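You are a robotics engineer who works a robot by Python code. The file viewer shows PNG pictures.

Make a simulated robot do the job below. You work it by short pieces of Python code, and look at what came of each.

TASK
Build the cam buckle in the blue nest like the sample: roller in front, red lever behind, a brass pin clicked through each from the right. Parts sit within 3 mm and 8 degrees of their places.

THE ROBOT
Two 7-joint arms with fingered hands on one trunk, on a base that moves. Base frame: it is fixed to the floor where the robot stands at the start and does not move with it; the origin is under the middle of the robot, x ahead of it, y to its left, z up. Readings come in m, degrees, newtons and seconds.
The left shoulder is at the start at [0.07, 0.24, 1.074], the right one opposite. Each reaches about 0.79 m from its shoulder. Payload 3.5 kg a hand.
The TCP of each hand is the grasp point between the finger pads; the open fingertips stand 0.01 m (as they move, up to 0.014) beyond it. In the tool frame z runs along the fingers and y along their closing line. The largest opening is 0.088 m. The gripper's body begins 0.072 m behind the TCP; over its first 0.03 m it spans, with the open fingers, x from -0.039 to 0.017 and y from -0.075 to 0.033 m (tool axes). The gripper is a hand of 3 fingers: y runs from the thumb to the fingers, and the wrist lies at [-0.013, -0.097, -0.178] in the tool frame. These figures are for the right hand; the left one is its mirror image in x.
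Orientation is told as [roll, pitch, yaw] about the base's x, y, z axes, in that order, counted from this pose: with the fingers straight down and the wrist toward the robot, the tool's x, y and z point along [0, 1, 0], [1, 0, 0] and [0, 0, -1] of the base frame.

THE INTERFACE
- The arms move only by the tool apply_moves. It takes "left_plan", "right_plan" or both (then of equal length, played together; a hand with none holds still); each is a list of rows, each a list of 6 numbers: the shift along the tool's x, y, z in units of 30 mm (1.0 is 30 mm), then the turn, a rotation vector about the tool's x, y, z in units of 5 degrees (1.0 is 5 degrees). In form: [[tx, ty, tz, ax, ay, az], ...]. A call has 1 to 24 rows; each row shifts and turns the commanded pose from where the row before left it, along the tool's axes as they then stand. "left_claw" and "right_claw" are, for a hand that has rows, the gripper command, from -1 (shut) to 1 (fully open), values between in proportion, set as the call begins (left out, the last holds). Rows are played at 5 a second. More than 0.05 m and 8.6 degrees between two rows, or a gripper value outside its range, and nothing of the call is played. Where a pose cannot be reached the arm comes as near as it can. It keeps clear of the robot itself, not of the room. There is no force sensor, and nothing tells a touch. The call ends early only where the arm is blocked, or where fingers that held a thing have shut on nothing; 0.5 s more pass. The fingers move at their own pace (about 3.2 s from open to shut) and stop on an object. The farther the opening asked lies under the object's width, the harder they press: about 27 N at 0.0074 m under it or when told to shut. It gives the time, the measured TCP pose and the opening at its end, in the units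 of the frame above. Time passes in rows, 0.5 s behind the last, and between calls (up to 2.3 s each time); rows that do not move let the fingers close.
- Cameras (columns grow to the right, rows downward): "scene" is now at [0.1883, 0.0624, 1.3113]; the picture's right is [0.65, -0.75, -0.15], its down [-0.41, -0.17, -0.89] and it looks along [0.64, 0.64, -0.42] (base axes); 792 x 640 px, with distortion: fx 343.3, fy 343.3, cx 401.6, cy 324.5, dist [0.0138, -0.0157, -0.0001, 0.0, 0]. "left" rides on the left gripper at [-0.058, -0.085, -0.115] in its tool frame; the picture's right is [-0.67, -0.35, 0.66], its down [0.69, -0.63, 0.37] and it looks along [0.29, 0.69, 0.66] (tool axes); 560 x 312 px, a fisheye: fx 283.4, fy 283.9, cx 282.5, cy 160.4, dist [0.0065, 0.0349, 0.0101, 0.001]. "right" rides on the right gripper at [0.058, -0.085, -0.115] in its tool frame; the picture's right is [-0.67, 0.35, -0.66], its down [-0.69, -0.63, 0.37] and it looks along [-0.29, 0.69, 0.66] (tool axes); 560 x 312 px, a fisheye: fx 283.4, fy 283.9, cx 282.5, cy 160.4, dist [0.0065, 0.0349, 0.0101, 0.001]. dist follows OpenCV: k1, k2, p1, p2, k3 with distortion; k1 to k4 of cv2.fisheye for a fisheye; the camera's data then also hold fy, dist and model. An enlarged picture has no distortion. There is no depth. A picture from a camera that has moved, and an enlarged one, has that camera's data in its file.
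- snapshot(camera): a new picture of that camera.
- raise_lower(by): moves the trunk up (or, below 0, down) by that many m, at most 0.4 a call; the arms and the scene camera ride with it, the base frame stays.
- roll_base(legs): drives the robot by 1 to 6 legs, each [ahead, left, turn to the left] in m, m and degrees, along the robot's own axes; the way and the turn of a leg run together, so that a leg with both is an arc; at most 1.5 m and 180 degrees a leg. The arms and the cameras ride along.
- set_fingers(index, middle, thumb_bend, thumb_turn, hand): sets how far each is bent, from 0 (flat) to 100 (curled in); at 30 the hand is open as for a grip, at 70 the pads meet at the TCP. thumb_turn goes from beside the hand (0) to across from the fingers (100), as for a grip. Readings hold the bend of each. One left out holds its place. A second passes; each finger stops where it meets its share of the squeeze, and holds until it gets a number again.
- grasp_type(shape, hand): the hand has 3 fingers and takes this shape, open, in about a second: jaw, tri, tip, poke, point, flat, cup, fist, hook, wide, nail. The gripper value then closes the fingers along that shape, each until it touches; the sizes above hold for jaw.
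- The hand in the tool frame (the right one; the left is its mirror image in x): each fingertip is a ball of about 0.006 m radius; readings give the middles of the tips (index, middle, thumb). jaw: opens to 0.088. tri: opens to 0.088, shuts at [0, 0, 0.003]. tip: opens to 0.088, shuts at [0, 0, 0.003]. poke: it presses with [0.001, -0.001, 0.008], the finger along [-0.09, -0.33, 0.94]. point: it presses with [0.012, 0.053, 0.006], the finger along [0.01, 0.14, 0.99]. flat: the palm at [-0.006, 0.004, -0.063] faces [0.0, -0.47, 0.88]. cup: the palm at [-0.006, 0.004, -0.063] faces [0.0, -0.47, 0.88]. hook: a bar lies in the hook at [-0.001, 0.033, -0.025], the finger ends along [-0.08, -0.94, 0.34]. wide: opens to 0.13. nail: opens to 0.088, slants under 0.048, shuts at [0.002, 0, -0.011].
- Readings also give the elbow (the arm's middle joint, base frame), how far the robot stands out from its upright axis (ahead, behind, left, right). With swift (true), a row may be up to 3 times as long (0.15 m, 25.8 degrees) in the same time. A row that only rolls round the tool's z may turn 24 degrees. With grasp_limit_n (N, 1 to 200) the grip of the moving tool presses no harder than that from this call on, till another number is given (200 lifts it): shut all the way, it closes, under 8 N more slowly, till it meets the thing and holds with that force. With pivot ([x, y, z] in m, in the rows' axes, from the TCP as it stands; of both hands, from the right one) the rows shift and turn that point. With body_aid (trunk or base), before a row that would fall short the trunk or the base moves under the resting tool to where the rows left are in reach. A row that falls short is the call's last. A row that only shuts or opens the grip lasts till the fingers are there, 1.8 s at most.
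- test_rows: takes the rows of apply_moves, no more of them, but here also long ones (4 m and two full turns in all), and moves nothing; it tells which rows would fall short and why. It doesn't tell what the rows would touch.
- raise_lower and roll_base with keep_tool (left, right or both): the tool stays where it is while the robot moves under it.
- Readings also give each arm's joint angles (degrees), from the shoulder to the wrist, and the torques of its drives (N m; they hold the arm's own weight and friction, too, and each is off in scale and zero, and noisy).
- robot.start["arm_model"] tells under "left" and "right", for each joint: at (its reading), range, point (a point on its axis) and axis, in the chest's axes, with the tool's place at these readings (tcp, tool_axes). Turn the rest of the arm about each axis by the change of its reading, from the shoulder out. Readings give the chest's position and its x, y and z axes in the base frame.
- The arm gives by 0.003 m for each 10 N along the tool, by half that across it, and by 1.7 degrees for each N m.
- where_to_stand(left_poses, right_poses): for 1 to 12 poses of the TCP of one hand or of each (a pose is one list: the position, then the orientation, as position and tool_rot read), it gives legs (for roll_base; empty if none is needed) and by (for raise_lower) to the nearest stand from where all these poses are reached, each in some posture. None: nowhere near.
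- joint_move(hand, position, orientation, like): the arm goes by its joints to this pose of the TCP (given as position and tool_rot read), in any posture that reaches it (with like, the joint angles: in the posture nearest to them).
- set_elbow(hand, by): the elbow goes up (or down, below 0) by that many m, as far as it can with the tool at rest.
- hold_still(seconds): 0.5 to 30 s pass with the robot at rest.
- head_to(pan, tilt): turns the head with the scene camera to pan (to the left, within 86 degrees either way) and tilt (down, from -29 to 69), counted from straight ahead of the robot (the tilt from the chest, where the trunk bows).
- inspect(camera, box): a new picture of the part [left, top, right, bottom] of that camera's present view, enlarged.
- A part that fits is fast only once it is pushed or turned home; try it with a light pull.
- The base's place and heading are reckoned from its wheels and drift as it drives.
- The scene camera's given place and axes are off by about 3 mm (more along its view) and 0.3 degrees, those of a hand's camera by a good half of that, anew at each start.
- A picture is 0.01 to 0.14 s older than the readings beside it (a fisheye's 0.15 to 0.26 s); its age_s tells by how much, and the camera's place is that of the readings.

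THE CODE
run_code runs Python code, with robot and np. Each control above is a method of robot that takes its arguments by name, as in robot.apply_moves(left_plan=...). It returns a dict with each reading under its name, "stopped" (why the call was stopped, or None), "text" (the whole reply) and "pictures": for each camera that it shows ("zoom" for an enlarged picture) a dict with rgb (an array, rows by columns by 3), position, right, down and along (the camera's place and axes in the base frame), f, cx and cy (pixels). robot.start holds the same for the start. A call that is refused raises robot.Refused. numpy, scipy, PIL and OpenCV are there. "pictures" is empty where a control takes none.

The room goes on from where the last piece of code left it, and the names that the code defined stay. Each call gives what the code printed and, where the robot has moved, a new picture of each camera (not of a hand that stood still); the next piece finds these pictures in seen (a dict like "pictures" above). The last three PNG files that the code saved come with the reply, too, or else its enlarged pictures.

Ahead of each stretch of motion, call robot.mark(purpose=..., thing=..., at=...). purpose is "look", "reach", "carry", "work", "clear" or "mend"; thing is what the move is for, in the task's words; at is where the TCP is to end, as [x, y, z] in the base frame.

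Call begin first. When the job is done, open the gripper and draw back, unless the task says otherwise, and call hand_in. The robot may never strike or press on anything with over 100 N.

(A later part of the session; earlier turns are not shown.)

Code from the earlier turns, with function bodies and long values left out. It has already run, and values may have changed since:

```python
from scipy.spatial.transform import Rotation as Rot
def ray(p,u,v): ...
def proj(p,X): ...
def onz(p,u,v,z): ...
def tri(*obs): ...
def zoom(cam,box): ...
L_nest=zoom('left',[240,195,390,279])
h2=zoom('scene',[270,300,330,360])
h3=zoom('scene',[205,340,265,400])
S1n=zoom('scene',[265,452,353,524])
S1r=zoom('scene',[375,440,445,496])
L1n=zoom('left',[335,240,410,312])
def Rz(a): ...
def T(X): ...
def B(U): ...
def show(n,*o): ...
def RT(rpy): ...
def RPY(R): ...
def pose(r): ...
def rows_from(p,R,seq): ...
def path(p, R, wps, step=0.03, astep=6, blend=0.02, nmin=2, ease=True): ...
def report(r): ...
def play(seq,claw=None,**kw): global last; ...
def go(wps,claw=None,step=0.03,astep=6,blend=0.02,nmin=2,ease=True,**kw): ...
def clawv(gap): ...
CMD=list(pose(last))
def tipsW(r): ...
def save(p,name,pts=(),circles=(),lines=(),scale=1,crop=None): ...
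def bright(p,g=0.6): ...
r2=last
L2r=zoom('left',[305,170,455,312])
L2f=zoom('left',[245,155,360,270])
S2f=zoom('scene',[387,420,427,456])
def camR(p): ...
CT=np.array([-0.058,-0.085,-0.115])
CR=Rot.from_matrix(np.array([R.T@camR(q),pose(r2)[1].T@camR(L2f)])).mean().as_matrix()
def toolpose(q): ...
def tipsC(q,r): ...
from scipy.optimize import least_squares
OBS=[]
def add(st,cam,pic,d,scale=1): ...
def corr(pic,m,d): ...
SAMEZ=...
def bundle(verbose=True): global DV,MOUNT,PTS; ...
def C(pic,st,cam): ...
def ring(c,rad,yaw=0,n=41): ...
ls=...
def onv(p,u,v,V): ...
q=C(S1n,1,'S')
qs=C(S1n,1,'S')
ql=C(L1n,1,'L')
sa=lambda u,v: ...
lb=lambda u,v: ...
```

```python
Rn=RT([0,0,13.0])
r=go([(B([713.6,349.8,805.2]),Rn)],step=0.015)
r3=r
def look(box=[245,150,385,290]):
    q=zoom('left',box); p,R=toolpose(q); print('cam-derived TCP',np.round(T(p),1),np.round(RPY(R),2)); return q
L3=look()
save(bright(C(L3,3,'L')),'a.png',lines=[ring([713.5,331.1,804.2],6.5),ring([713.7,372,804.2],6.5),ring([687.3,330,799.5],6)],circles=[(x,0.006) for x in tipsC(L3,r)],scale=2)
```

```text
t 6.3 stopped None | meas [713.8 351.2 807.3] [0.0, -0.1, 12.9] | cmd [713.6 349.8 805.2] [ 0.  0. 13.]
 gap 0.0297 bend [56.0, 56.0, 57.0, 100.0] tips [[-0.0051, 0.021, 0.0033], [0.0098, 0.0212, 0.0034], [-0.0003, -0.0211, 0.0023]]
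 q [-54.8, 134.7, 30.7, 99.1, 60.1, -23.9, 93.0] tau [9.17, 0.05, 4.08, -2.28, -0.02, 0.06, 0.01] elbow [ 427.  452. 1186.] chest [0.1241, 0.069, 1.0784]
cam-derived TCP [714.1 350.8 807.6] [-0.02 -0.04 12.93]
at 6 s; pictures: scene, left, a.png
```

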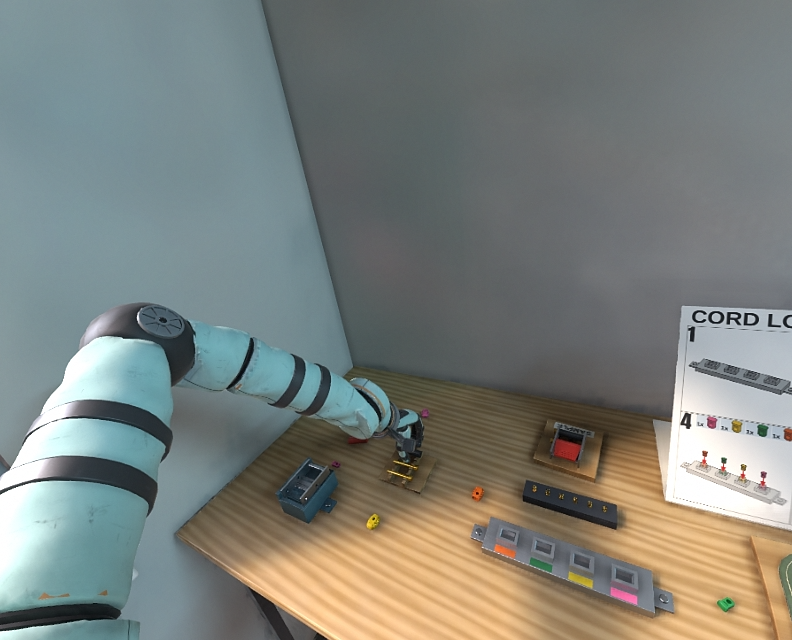

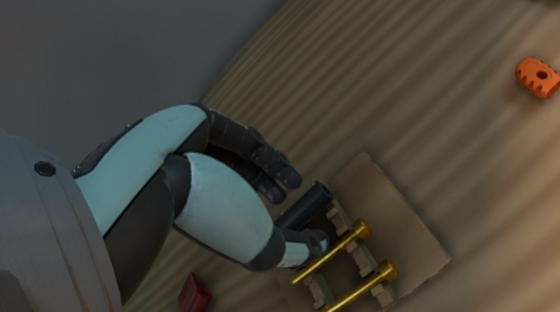

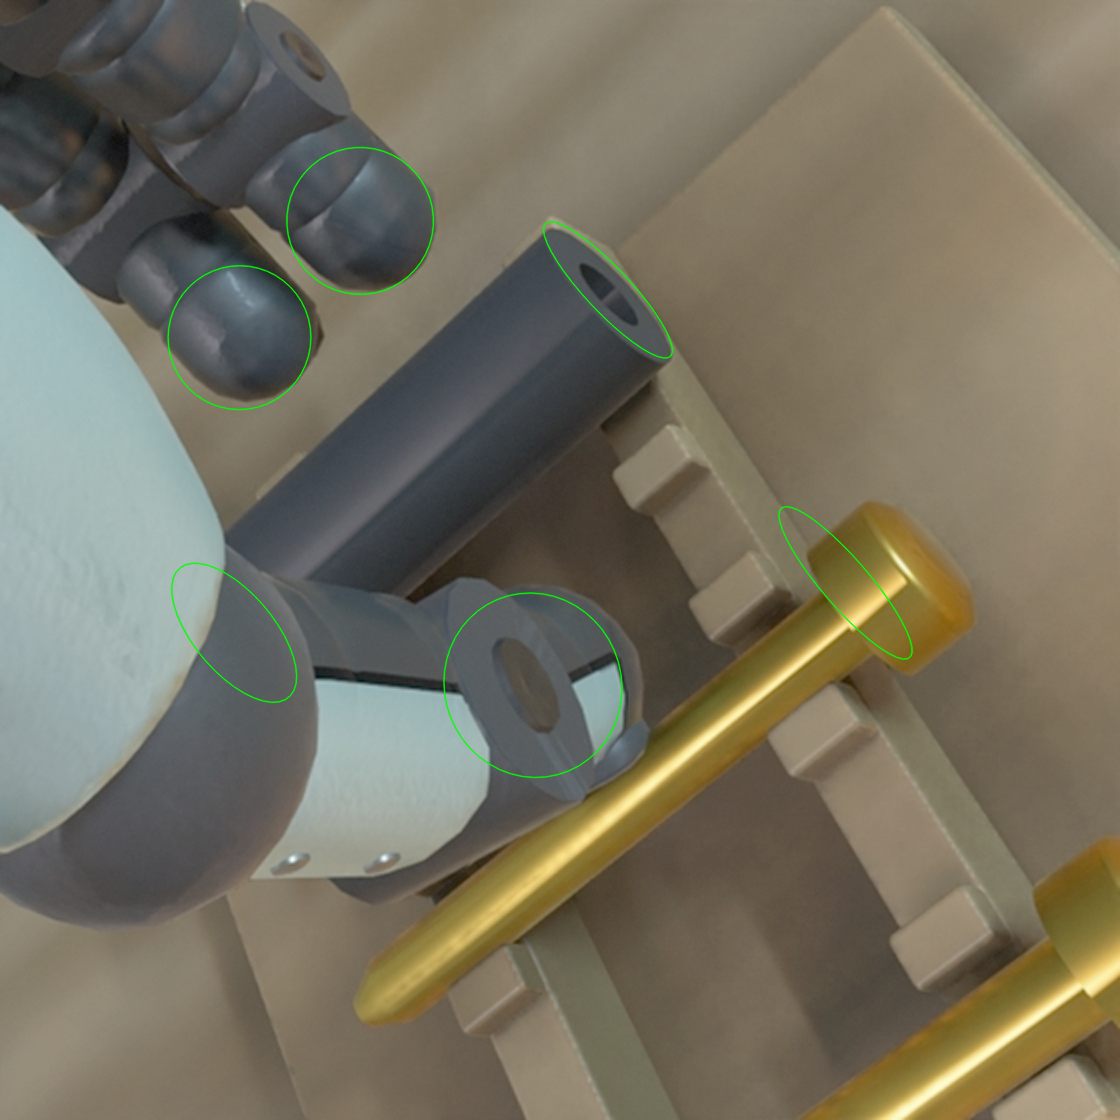

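```python
def grip(claw,n=1,**kw):
    return play([(CMD[0].copy(),CMD[1].copy())]*n,claw,**kw)
r=grip(-1,grasp_limit_n=8)
r4=r
L4=look()
save(bright(C(L4,3,'L')),'a.png',lines=[ring([713.5,331.1,804.2],6.5),ring([713.7,372,804.2],6.5),ring([687.3,330,799.5],6)],circles=[(x,0.006) for x in tipsC(L4,r)],scale=2)
```

```text
t 8.0 stopped None | meas [714.1 351.  807.7] [0.0, -0.1, 12.9] | cmd [713.6 349.8 805.2] [ 0.  0. 13.]
 gap 0.0085 bend [68.0, 68.0, 65.0, 100.0] tips [[-0.0037, 0.0078, 0.0036], [0.009, 0.0089, 0.0028], [0.0004, -0.0118, 0.0019]]
 q [-54.7, 134.6, 30.7, 99.2, 60.1, -24.0, 93.0] tau [8.03, 0.67, 3.7, -2.72, 0.04, 0.14, -0.07] elbow [ 422.  452. 1190.] chest [0.1238, 0.0689, 1.0784]
cam-derived TCP [713.6 350.5 808.6] [-0.05 -0.15 12.9 ]
at 8 s; pictures: scene, left, a.png
```

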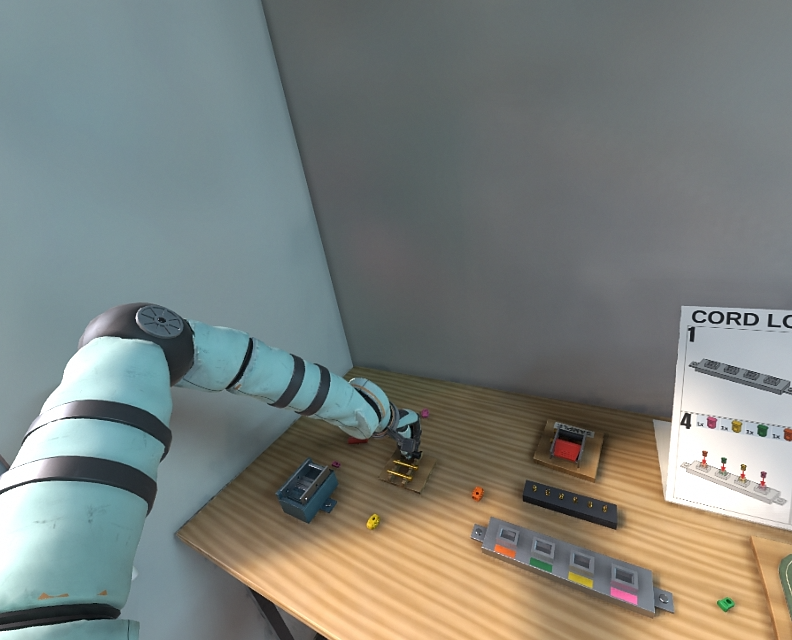

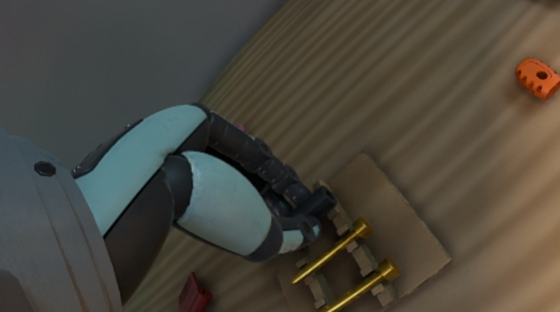

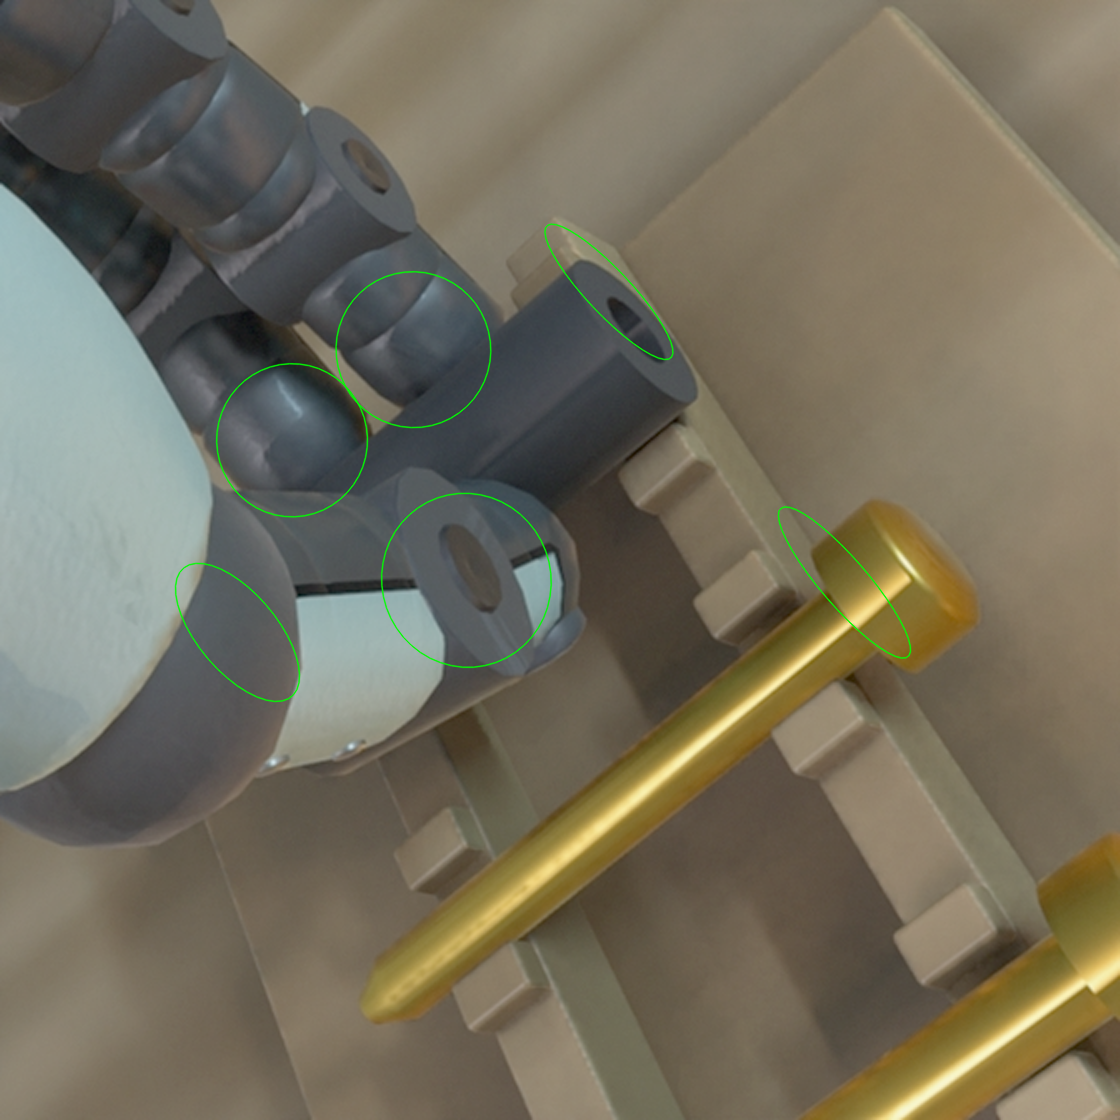

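```python
from scipy.ndimage import map_coordinates, gaussian_filter
def toolcam(pic):
    q=dict(pic); q['position']=CT.copy(); q['right'],q['down'],q['along']=CR.T
    return corr(q,MOUNT['L'],np.zeros(6))
def snap(pic,pts,nrm,w=4,sig=1.0):
    im=gaussian_filter((pic['rgb']/255.)**0.6,(sig,sig,0)); s=np.arange(-w,w+.01,.25); out=[];st=[]
    for p,n in zip(pts,nrm):
        xy=p+s[:,None]*n
        v=np.array([map_coordinates(im[...,k],[xy[:,1],xy[:,0]],order=1,mode='nearest') for k in range(3)]).T
        g=gaussian_filter(np.linalg.norm(np.gradient(v,axis=0),axis=1),2); i=np.argmax(g); out.append(xy[i]);st.append(g[i])
    return np.array(out),np.array(st)
def edge(pic,a,b,scale=2,n=12,w=3):
    a=(np.array(a,float)+.5)/scale-.5;b=(np.array(b,float)+.5)/scale-.5
    d=(b-a)/np.linalg.norm(b-a); pts=np.linspace(a,b,n)
    return snap(pic,pts,[np.array([-d[1],d[0]])]*n,w)[0]
def axis(yaw,pit,base=0):
    a=np.radians(yaw+base);b=np.radians(pit); return np.array([np.cos(a)*np.cos(b),np.sin(a)*np.cos(b),np.sin(b)])
def sil_res(q,pts,c,ax,rad):
    out=[]
    for u in pts:
        o,d=ray(q,*u); n=np.cross(d,ax);n/=np.linalg.norm(n); out.append(abs(n@(c-o))-rad)
    return np.array(out)*1000
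def pt_res(q,uv,c):
    o,d=ray(q,*uv); e=c-o; return (e-d*(d@e))*1000
def circ(c,ax,rad,n=49,t0=0,t1=2*np.pi):
    a=np.cross(ax,[0,0,1.]);a/=np.linalg.norm(a);b=np.cross(a,ax)
    return np.array([c+rad*(np.cos(t)*a+np.sin(t)*b) for t in np.linspace(t0,t1,n)])
q=toolcam(L3)
e3=np.r_[edge(L3,(320,440),(490,281)),edge(L3,(420,583),(640,385))]
p,R=toolpose(L3); c3=R.T@(PTS['rol']-p); print('end before',c3)
s=least_squares(lambda x:np.r_[sil_res(q,e3,x[:3]/1e3,axis(x[3],x[4]),x[5]/1e3)/.1,pt_res(q,(304,147),x[:3]/1e3)/.1,(x[:3]-c3*1e3)/1],np.r_[c3*1e3,0,0,6.5]); print(s.x,np.std(s.fun))
RR=s.x[5]
L4z=zoom('left',[280,170,350,240])
save(bright(L4z,.5),'a.png',scale=2)
S4=zoom('scene',[390,438,434,474]); save(bright(S4),'b.png')
```

```text
end before [-0.0197 -0.0005  0.0032]
[-19.574   -1.0676   3.2127  -2.5164  -3.5361   6.3153] 1.2091467331209937
at 8 s; pictures: a.png, b.png
```

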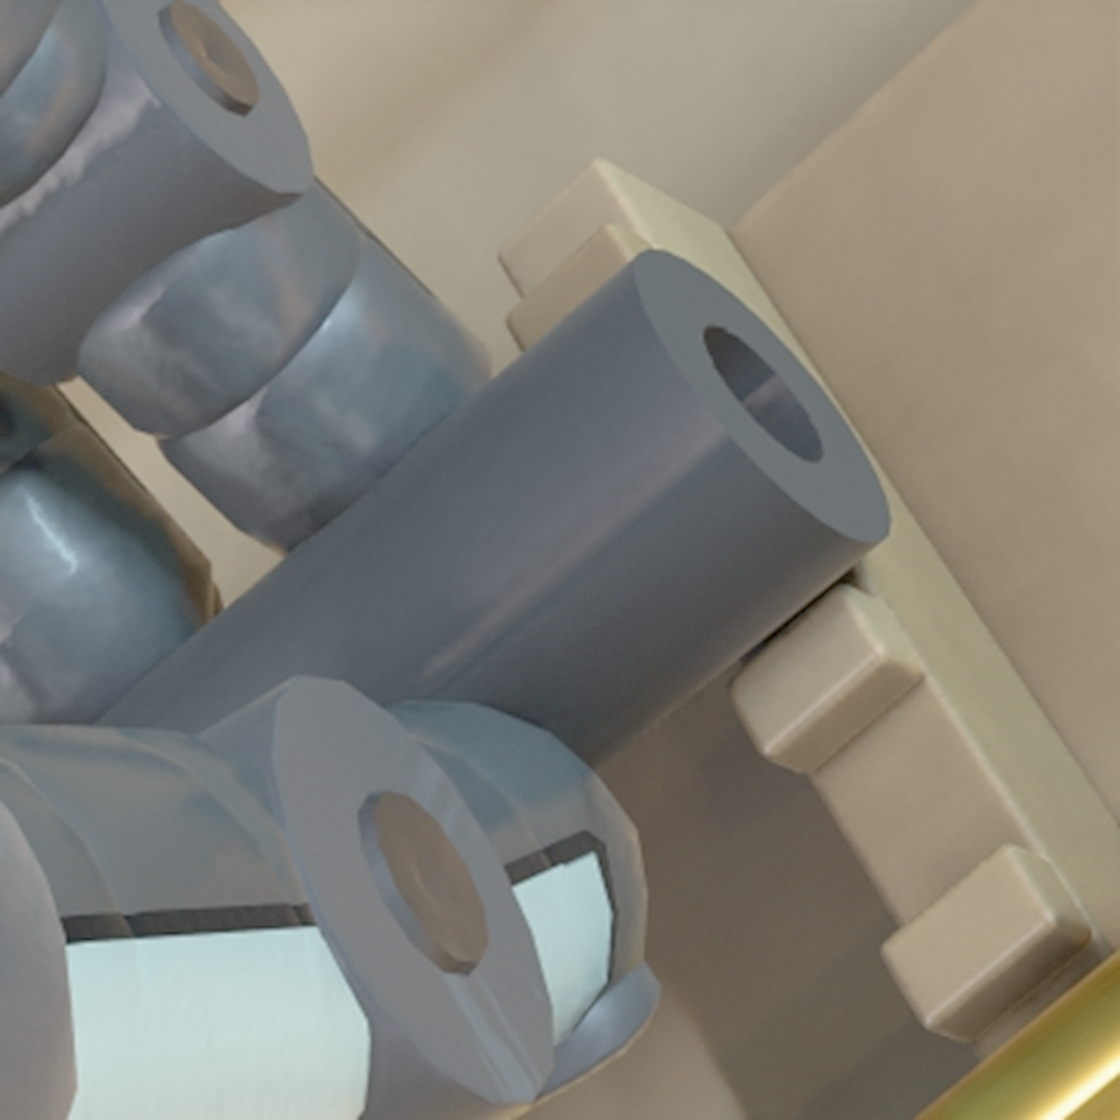

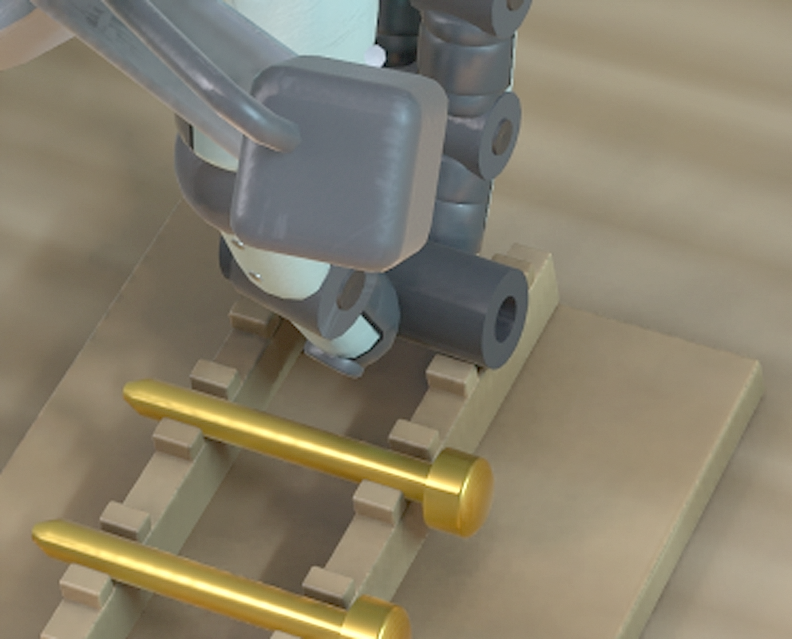

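```python
q=toolcam(L4z)
e4=np.r_[edge(L4z,(120,701),(200,634),n=4),edge(L4z,(230,606),(275,563),n=5),edge(L4z,(500,371),(630,262),n=8),edge(L4z,(610,752),(830,578))]
c0=np.array([-19.7,-3,3.5])
s=least_squares(lambda x:np.r_[sil_res(q,e4,x[:3]/1e3,axis(x[3],x[4]),RR/1e3)/.1,pt_res(q,(381.5,197),x[:3]/1e3)/.1,(x[:3]-c0)/[1,5,3],x[4]/2],np.r_[c0,0,0],loss='soft_l1'); print(s.x,np.std(s.fun))
xr=s.x.copy()
Rg=RT([0,0,13.1+float(np.clip(xr[3],0,6))])
robot.mark(purpose='carry',thing='roller',at=list(B([544,488,829.5])))
r=go([(B([713.6,349.8,862]),Rn),(B([560,474,872]),Rg),(B([544.5,487.5,850]),Rg)],step=0.03,blend=0.03)
r5=r
L5=look([250,160,402,312])
S5=zoom('scene',[265,445,353,517])
save(bright(L5),'a.png',scale=2); save(bright(S5),'b.png',scale=1.5)
```

```text
[-20.06    -5.4499   2.5199   4.6236   2.3597] 0.6499923371296932
t 9.6 stopped stopped in row 5 (left hand): the held thing left the tool; the commanded pose is now the measured one | meas [666.4 389.9 866.7] [0.2, -0.3, 14.3] | cmd [544.5 487.5 850. ] [ 0.   0.  17.7]
 gap 0.0 bend [70.0, 71.0, 71.0, 100.0] tips [[-0.0044, 0.0019, 0.003], [0.0088, 0.0013, 0.0016], [0.0006, -0.0038, 0.0018]]
 q [-24.0, 108.8, 19.2, 112.7, 78.2, -46.8, 70.6] tau [6.04, 6.24, 5.8, -1.2, 0.03, 0.17, -0.07] elbow [ 338.  532. 1157.] chest [0.1242, 0.0686, 1.0783]
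time_s: 9.6
left_position: [0.5598, 0.5318, 0.8667]
left_tool_rot: [0.2, -0.3, 14.3]
left_finger_gap: 0.0
left_shape: jaw
left_bend: [70.0, 71.0, 71.0, 100.0]
left_fingertips: [[-0.0044, 0.0019, 0.003], [0.0088, 0.0013, 0.0016], [0.0006, -0.0038, 0.0018]]
left_joint angles: [-24.0, 108.8, 19.2, 112.7, 78.2, -46.8, 70.6]
left_joint torques: [6.04, 6.24, 5.8, -1.2, 0.03, 0.17, -0.07]
left_elbow: [0.2073, 0.5949, 1.1567]
right_position: [0.5182, -0.2473, 1.0794]
right_tool_rot: [0.1, 0.1, -0.1]
right_finger_gap: 0.0875
right_shape: jaw
right_bend: [30.0, 30.0, 30.0, 97.0]
right_fingertips: [[0.0051, 0.0489, 0.0022], [-0.0093, 0.0499, 0.0028], [0.0007, -0.0498, 0.001]]
right_joint angles: [84.5, 109.8, -40.9, 127.9, -111.0, 90.7, -158.6]
right_joint torques: [4.59, 4.4, 4.66, -2.67, -0.1, -0.33, 0.02]
right_elbow: [0.2112, -0.4479, 1.1831]
left joints allow a turn about the tool's z of: [20.0, -100.0]
trunk travel left (down, up): [-0.16, 0.295]
robot x, y, heading: [0.0869, 0.0699, -0.0]
stands out: [0.514, 0.261, 0.596, 0.591]
chest position: [0.1242, 0.0686, 1.0783]
chest axes: [[0.9731, -0.0012, -0.2303], [0.0013, 1.0, 0.0002], [0.2303, -0.0005, 0.9731]]
head pan, tilt: [41.6, 15.1]
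stopped in row 5 (left hand): the held thing left the tool; the commanded pose is now the measured one
cam-derived TCP [665.6 389.1 869.3] [ 0.15 -0.24 14.21]
at 10 s; pictures: scene, left, a.png, b.png
```

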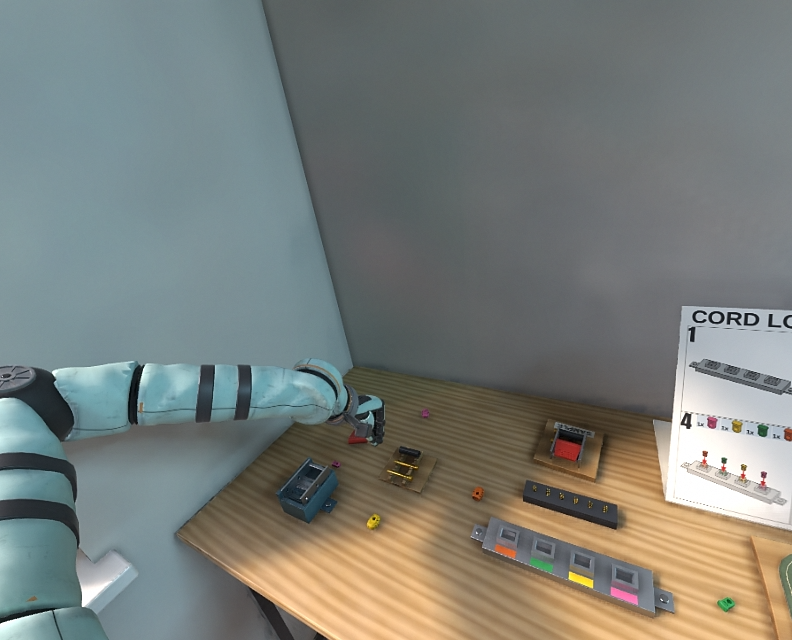

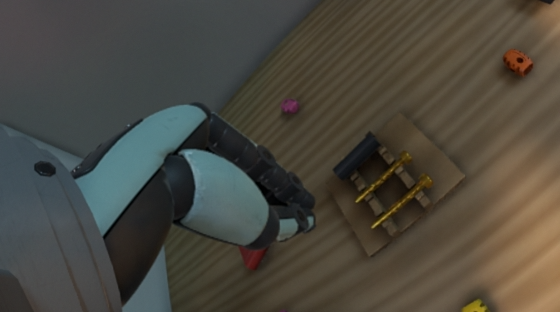

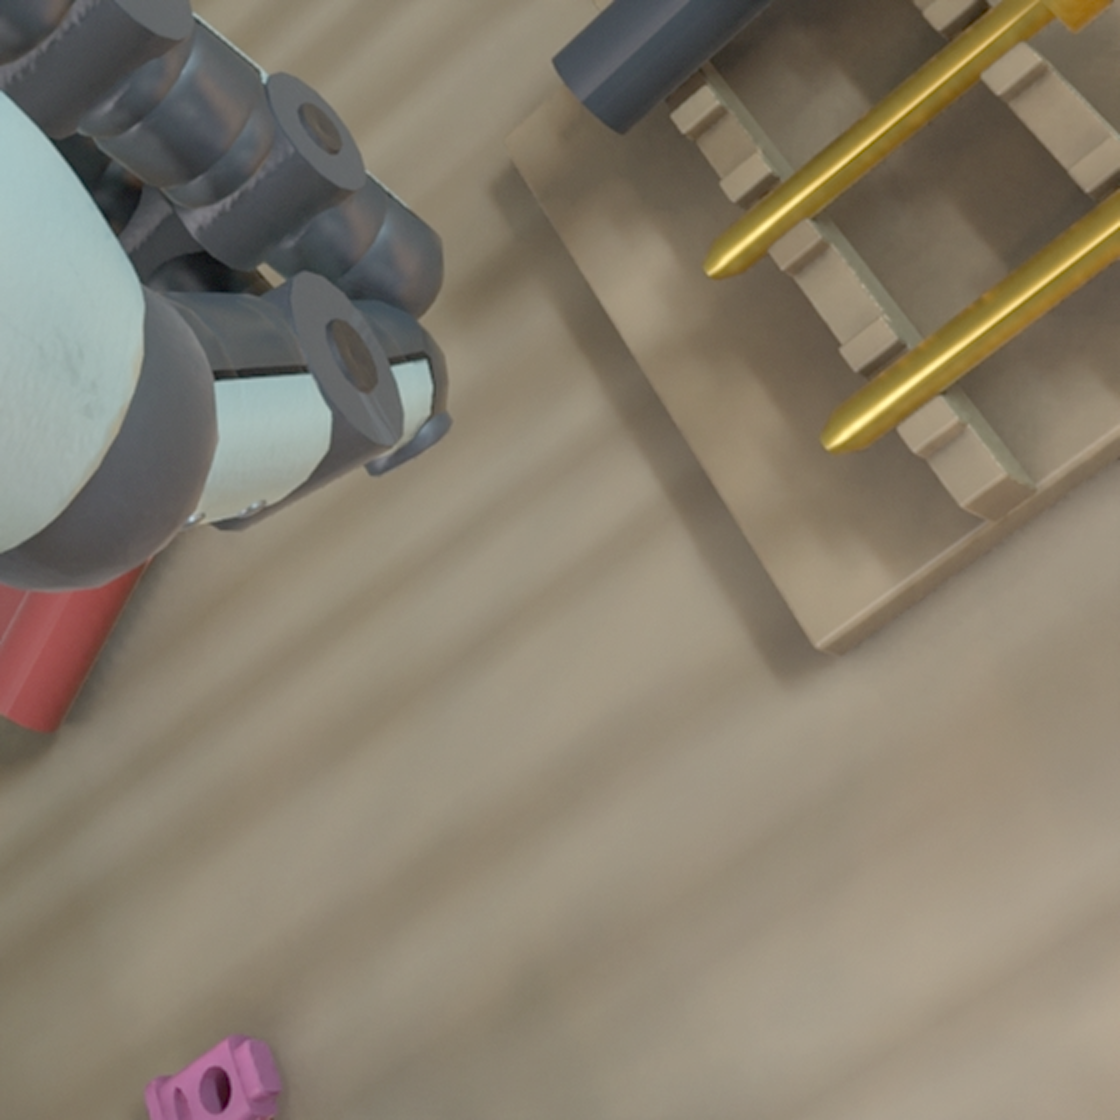

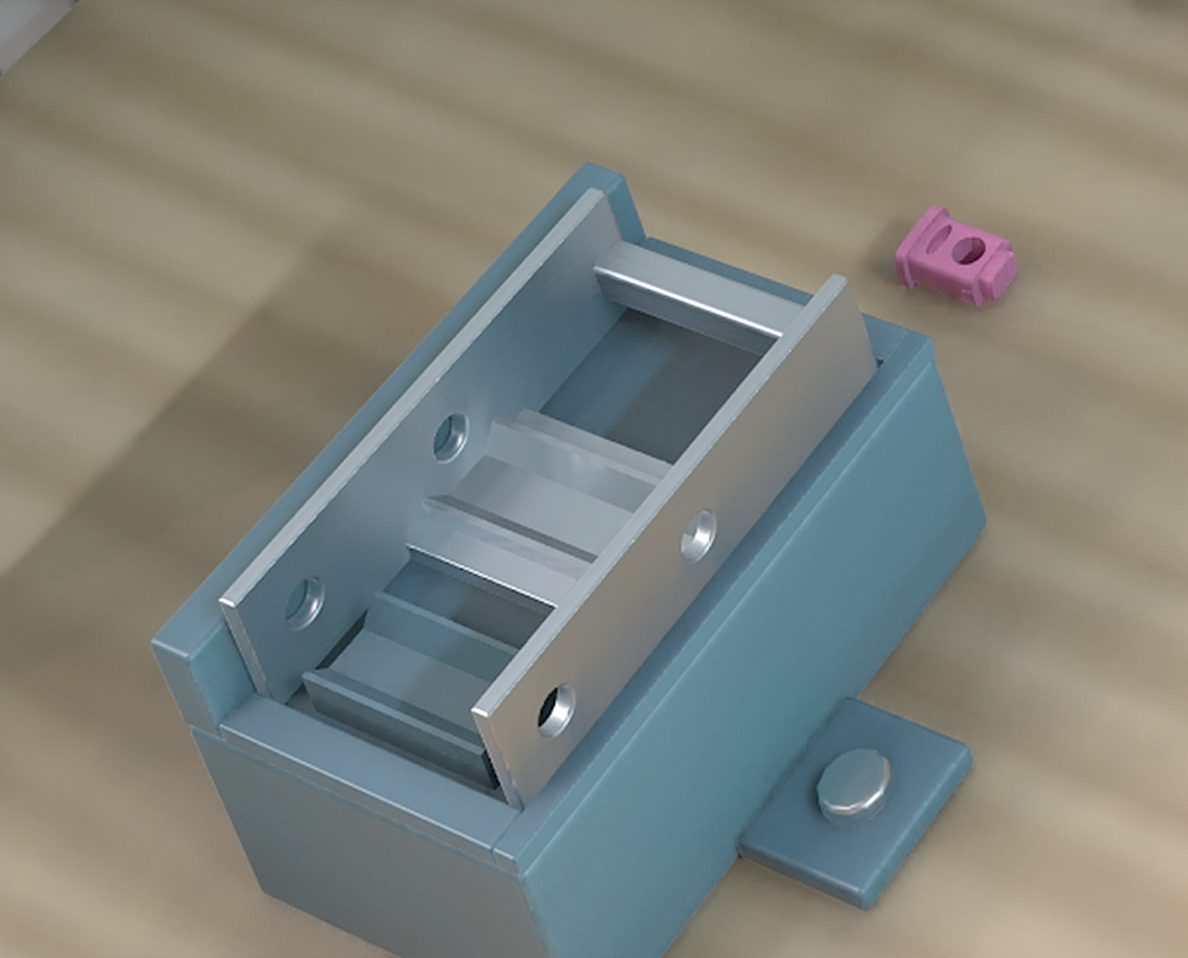

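```python
CMD=list(pose(r5))
L5f=zoom('left',[268,175,332,239])
L5r=zoom('left',[320,108,472,260])
S5f=zoom('scene',[358,420,398,452])
S5r=zoom('scene',[375,440,445,496])
save(bright(C(L5f,5,'L'),.5),'a.png',scale=2,circles=[(x,0.006) for x in tipsC(L5f,r5)])
save(bright(L5r),'b.png',scale=2)
save(bright(C(S5f,5,'S'),.5),'c.png',circles=[(x,0.006) for x in tipsC(L5f,r5)])
```

```text
at 10 s; pictures: a.png, b.png, c.png
```

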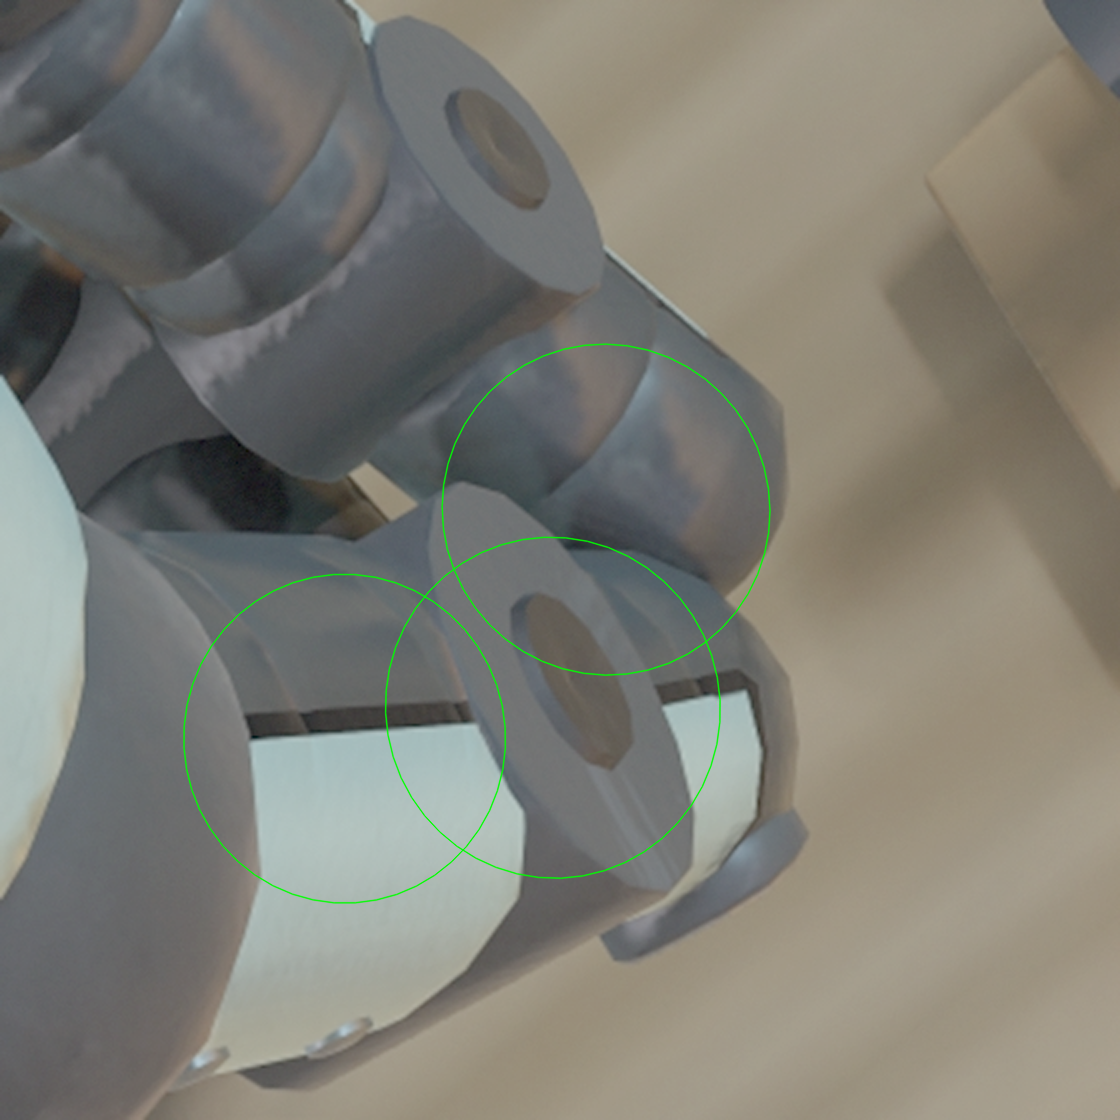

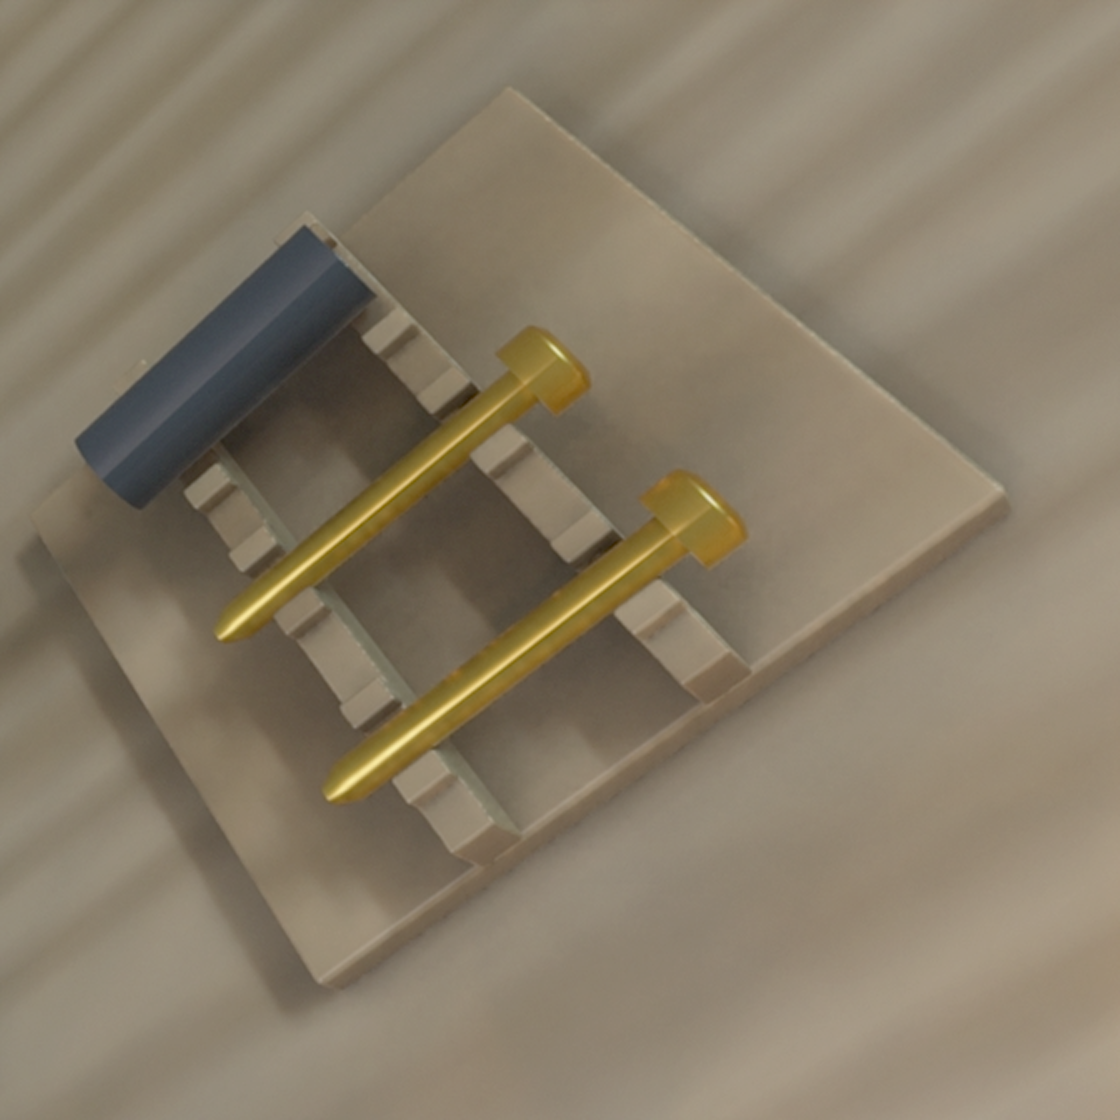

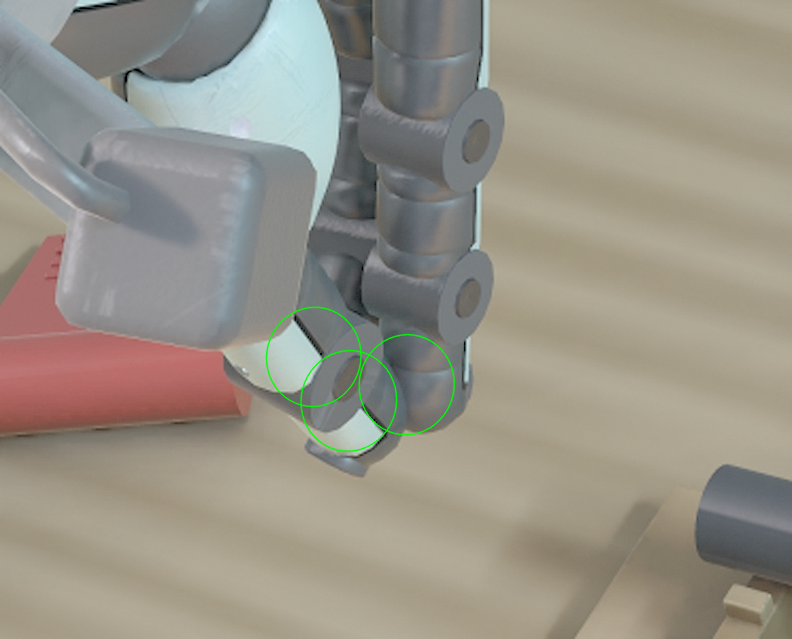

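```python
add(0,'S',h3,dict(cap0=(429,384),sc1=(329,202),sc2=(329,281)))
add(0,'L',L_nest,dict(cap0=(648,784),sc1=(320,828),sc2=(437,898)),2)
add(3,'L',L3,dict(krr=(883,6),e1=(613,476),e2=(673,426),e3=(690,604),e4=(890,942)),2)
add(4,'L',L4,dict(krr=(887,7),e1=(618,474),e2=(678,424),e3=(694,602),e4=(894,940),f3=(395,855),cap4=(471,567),capi4=(367,164)),2)
add(4,'S',S4,dict(krr=(759,361),p1=(33,533),cap4=(352,291),capi4=(503,136)))
add(2,'L',L2r,dict(e1=(295,376),e2=(335,345),e3=(354,465),e4=(506,698),f3=(142,636)),2)
add(5,'L',L5r,dict(krr=(510,87),kfr=(1003,490),kfl=(322,983),krl=(33,516),p1=(326,798),a1=(685,686),a2=(727,652),a3=(752,672),b1=(455,855),b2=(494,823),b3=(522,834),e1=(362,338),e2=(395,310),e3=(417,396),e4=(551,545),f3=(230,553)),2)
add(5,'L',L5f,dict(cap5=(578,679),capi5=(503,146)),2)
add(5,'S',S5f,dict(cap5=(347,378),capi5=(468,298)))
add(5,'S',S5,dict(hRf=(556,709),hRr=(699,535),hLf=(305,602),hLr=(450,437),wRf=(489,718),wRr=(847,279),wLf=(234,607),bolt=(853,782),tfr=(864,893),trr=(970,747),nrr=(931,336)),1.5)
def outline(pic,pts,c,scale=1,w=2.5):
    pts=(np.array(pts,float)+.5)/scale-.5;c=(np.array(c,float)+.5)/scale-.5
    n=pts-c;n/=np.linalg.norm(n,axis=1)[:,None]
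    return snap(pic,pts,n,w)[0]
t0=np.array(robot.start['left_fingertips']);t2=np.array(r2['left_fingertips']);t3=np.array(r3['left_fingertips'])
LP={0:L_nest,1:L1n,2:L2f,3:L3,4:L4,5:L5f}
SIL=[(0,'S',h2,0,t0[0],outline(h2,[(455,548),(470,568),(500,582),(530,574),(546,553)],(500,530))),
(0,'S',h2,1,t0[1],outline(h2,[(395,515),(405,545),(436,561)],(445,510))),
(0,'S',h3,2,t0[2],outline(h3,[(476,520),(468,553),(445,574),(412,581),(388,576)],(410,515))),
(2,'S',S2f,0,t2[0],outline(S2f,[(480,228),(490,255),(520,269),(548,259)],(521,227))),
(2,'S',S2f,2,t2[2],outline(S2f,[(397,440),(392,468),(375,487)],(345,440))),
(0,'L',L_nest,2,t0[2],outline(L_nest,[(835,915),(848,945),(853,985),(847,1015)],(735,975),2)),
(0,'L',L_nest,1,t0[1],outline(L_nest,[(135,76),(165,85),(198,76),(220,50),(224,25)],(167,28),2)),
(2,'L',L2f,2,t2[2],outline(L2f,[(690,697),(740,714),(780,748),(805,800),(806,830),(803,860)],(680,820),2)),
(2,'L',L2f,0,t2[0],outline(L2f,[(400,298),(430,314),(465,319),(500,306),(528,276)],(450,230),2)),
(2,'L',L2f,1,t2[1],outline(L2f,[(240,432),(270,451),(305,458),(345,447),(372,420)],(298,368),2))]
def toolW(pic,d):
    p,R=toolpose(pic); Rd=Rot.from_rotvec(d[3:],degrees=True).as_matrix(); c=np.array(pic['position'])
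    return c+d[:3]*1e-3+Rd@(p-c),Rd@R
def bundle(verbose=True):
    global PTS,MOUNT,DV,RAD,COV
    names=sorted({o[3] for o in OBS}); views=sorted({(o[0],o[1]) for o in OBS})
    X0=[tri(*[(o[2],o[4],o[5]) for o in OBS if o[3]==n])[0]*1000 for n in names]
    groups={}
    for o in OBS: groups.setdefault(id(o[2]),[]).append(o)
    def unpack(x):
        return {'S':x[:6],'L':x[6:12]},{v:x[12+6*i:18+6*i] for i,v in enumerate(views)},dict(zip(names,x[12+6*len(views):-3].reshape(-1,3)/1000)),x[-3:]
    def res(x,pr=False):
        M,D,P,rad=unpack(x); out=[]
        for g in groups.values():
            q=corr(g[0][2],M[g[0][1]],D[g[0][:2]])
            e=(proj(q,[P[o[3]] for o in g])-np.array([o[4:] for o in g]))
            out.append((e/1.0).ravel())
            if pr:
                for o,ee in zip(g,e):
                    if np.linalg.norm(ee)>2.5: print('outlier',o[:2],o[3],ee)
        for st,cam,pic,k,t,pts in SIL:
            p,R=toolW(LP[st],D[(st,'L')]); q=corr(pic,M[cam],D[(st,cam)])
            e=np.array([np.linalg.norm(pt_res(q,u,p+R@t))-rad[k] for u in pts]); out.append(e/0.5)
            if pr and verbose: print(st,cam,k,np.round(e,2))
        out+= [M['S']/[3,3,5,.3,.3,.3],M['L']/[1.5,1.5,3,.17,.17,.17],(rad-6)/1]
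        for v in views: out.append(D[v]/(np.array([.6,.6,.6,.1,.1,.1])*(1.5 if v[0]==0 else 1)))
        for s in SAMEZ:
            z=np.array([P[n][2] for n in s if n in P]); out.append((z-z.mean())*1000/0.15)
        return np.concatenate(out)
    s=least_squares(res,np.r_[np.zeros(12+6*len(views)),np.ravel(X0),6,6,6],loss='soft_l1',f_scale=2)
    MOUNT,DV,PTS,RAD=unpack(s.x); res(s.x,True)
    COV=np.linalg.inv(s.jac.T@s.jac)
    print('rms',np.sqrt(np.mean(s.fun**2)),MOUNT,RAD,'sd',np.sqrt(np.diag(COV))[:12])
    if verbose:
        for v in views: print(v,np.round(DV[v],2))
        for n in names: print(n,np.round(T(PTS[n]),1))
bundle()
for st in (2,3,4,5): print(st,T(toolW(LP[st],DV[(st,'L')])[0]))
```

```text
outlier (0, 'S') ltL [-3.2363  2.6897]
outlier (1, 'L') a1 [-2.5429  0.3575]
outlier (1, 'L') b2 [ 0.5125 -2.882 ]
outlier (5, 'S') capi5 [ 0.3419 -2.4936]
0 S 0 [-0.13 -0.12  0.25  0.44  0.31]
0 S 1 [ 0.41 -0.02 -0.22]
0 S 2 [-0.49  0.3  -0.03 -0.27 -0.38]
2 S 0 [ 0.39  0.26 -0.16 -0.73]
2 S 2 [-0.68 -0.12  0.2 ]
0 L 2 [-0.31 -0.31 -0.27 -0.27]
0 L 1 [ 0.71  0.42  0.08 -0.21 -0.34]
2 L 2 [-0.03  0.3   0.52  0.78  0.79  0.84]
2 L 0 [-0.22 -0.19 -0.08 -0.03 -0.05]
2 L 1 [-0.46 -0.47 -0.29  0.02  0.36]
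rms 0.6935774379878363 {'S': array([-1.8454, -2.3958,  0.8796, -0.0354,  0.1984,  0.0185]), 'L': array([-0.0486,  1.2132,  1.965 , -0.063 , -0.1884,  0.0047])} [5.9555 5.5543 6.8928] sd [1.4287 1.2747 1.3669 0.1142 0.1328 0.1263 0.4028 0.4021 0.8294 0.1065 0.1141 0.13  ]
(0, 'L') [-0.22 -0.61  1.   -0.08 -0.02 -0.11]
(0, 'S') [-0.11 -0.4   0.05  0.01  0.01 -0.07]
(1, 'L') [ 0.27  0.4  -0.4   0.08  0.08  0.06]
(1, 'S') [ 0.38  0.2  -0.36 -0.01 -0.   -0.03]
(2, 'L') [-0.19  0.05 -0.47 -0.1  -0.01  0.01]
(2, 'S') [-0.02 -0.18  0.1   0.01  0.03 -0.03]
(3, 'L') [-0.   -0.44  0.51 -0.01 -0.03 -0.02]
(4, 'L') [ 0.21 -0.05  0.24  0.01 -0.02  0.  ]
(4, 'S') [-0.05 -0.03  0.06  0.01  0.02 -0.04]
(5, 'L') [-0.19  0.21 -0.38  0.14 -0.02  0.03]
(5, 'S') [-0.25  0.25  0.26 -0.03 -0.06  0.14]
a1 [649.6 340.7 795.1]
a2 [649.5 335.4 795. ]
a3 [649.6 335.3 786.7]
b1 [649.8 370.9 795.1]
b2 [649.9 365.6 795. ]
b3 [649.9 365.3 786.7]
bolt [570.3 451.4 785.7]
cap0 [ 386.8  356.  1128.3]
cap4 [694.5 343.9 820. ]
cap5 [648.5 379.1 886.9]
capi4 [728.  337.8 817.1]
capi5 [670.3 375.6 881.4]
e1 [706.3 340.7 797.8]
e2 [707.2 335.4 796. ]
e3 [694.7 340.6 798.1]
e4 [669.6 341.  797.6]
f3 [694.5 370.5 798.7]
hLf [544.2 512.6 824.6]
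hLr [572.3 512.6 824.5]
hRf [544.1 467.7 824.5]
hRr [572.2 467.4 824.5]
kfl [650.8 395.3 784.9]
kfr [650.2 305.2 784.9]
krl [730.9 394.6 784.9]
krr [730.2 305.  784.9]
lrL [717.3 508.4 790.4]
lrR [734.5 471.7 790.4]
ltL [748.3 519.5 780.8]
ltR [762.5 488.4 780.8]
nbfr [529.7 464.2 779.7]
nrr [615.3 463.7 816.3]
p1 [662.5 378.8 797.1]
p2 [689.  378.7 797. ]
rol [715.4 332.1 802.2]
sc1 [ 388.3  362.8 1148.7]
sc2 [ 385.7  364.  1140.5]
tfr [558.8 441.2 783.3]
trr [581.9 441.2 783.1]
wLf [535.3 512.7 834.2]
wRf [535.  467.6 834.1]
wRr [607.8 467.5 834.2]
2 [711.0823 348.449  845.3165]
3 [714.0918 350.3171 808.1528]
4 [713.8534 350.4239 808.8641]
5 [665.5128 389.6402 869.1249]
at 10 s; pictures: none, as the robot has not moved
```

```python
ql=C(L5r,5,'L');qs=C(S5r,5,'S')
e=np.r_[edge(L5r,(90,428),(290,240)),edge(L5r,(150,501),(345,322))]
def sc(u,v,s=2): return ((u+.5)/s-.5,(v+.5)/s-.5)
s=least_squares(lambda x:np.r_[sil_res(ql,e,B([x[0],353,x[1]]),axis(x[2],0,103.2),x[3]/1e3)/.1,(x[1]-795.1-x[3])/.2],[715,801.5,0,6.4],loss='soft_l1');print('roller',s.x,np.std(s.fun)); xr=s.x
e1=np.r_[edge(L5r,(345,767),(645,524)),edge(L5r,(365,794),(680,560))]
e2=np.r_[edge(L5r,(235,604),(500,378)),edge(L5r,(255,626),(530,406))]
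PIN=[]
for e_,u in ((e1,662),(e2,688)):
    s=least_squares(lambda x:np.r_[sil_res(ql,e_,B([x[0],353,x[1]]),axis(x[2],0,103.2),x[3]/1e3)/.1,(x[1]-795.05-x[3])/.2],[u,797.5,0,2.5],loss='soft_l1');print('pin',s.x,np.std(s.fun)); PIN.append(s.x)
ls=[]
ax=axis(xr[2],0,103.2);c=B([xr[0],353,xr[1]])
ls+=[circ(c+ax*t,ax,xr[3]/1e3) for t in (-.0205,.0205)]
for x in PIN:
    ax=axis(x[2],0,103.2);c=B([x[0],353,x[1]])
    ls+=[circ(c+ax*t,ax,rad) for t,rad in ((-.022,.006),(-.027,.006),(.026,.0008),(.022,.0025))]
save(bright(ql),'a.png',lines=ls,scale=2);save(bright(qs),'b.png',lines=ls,scale=1.5)
```

```text
roller [714.5399 801.6328   0.6957   6.5271] 1.9911539379861622
pin [662.1751 797.5109   0.0087   2.4491] 4.7551486537489405
pin [687.0392 797.4969  -0.1824   2.436 ] 3.8736494742868652
at 10 s; pictures: a.png, b.png
```

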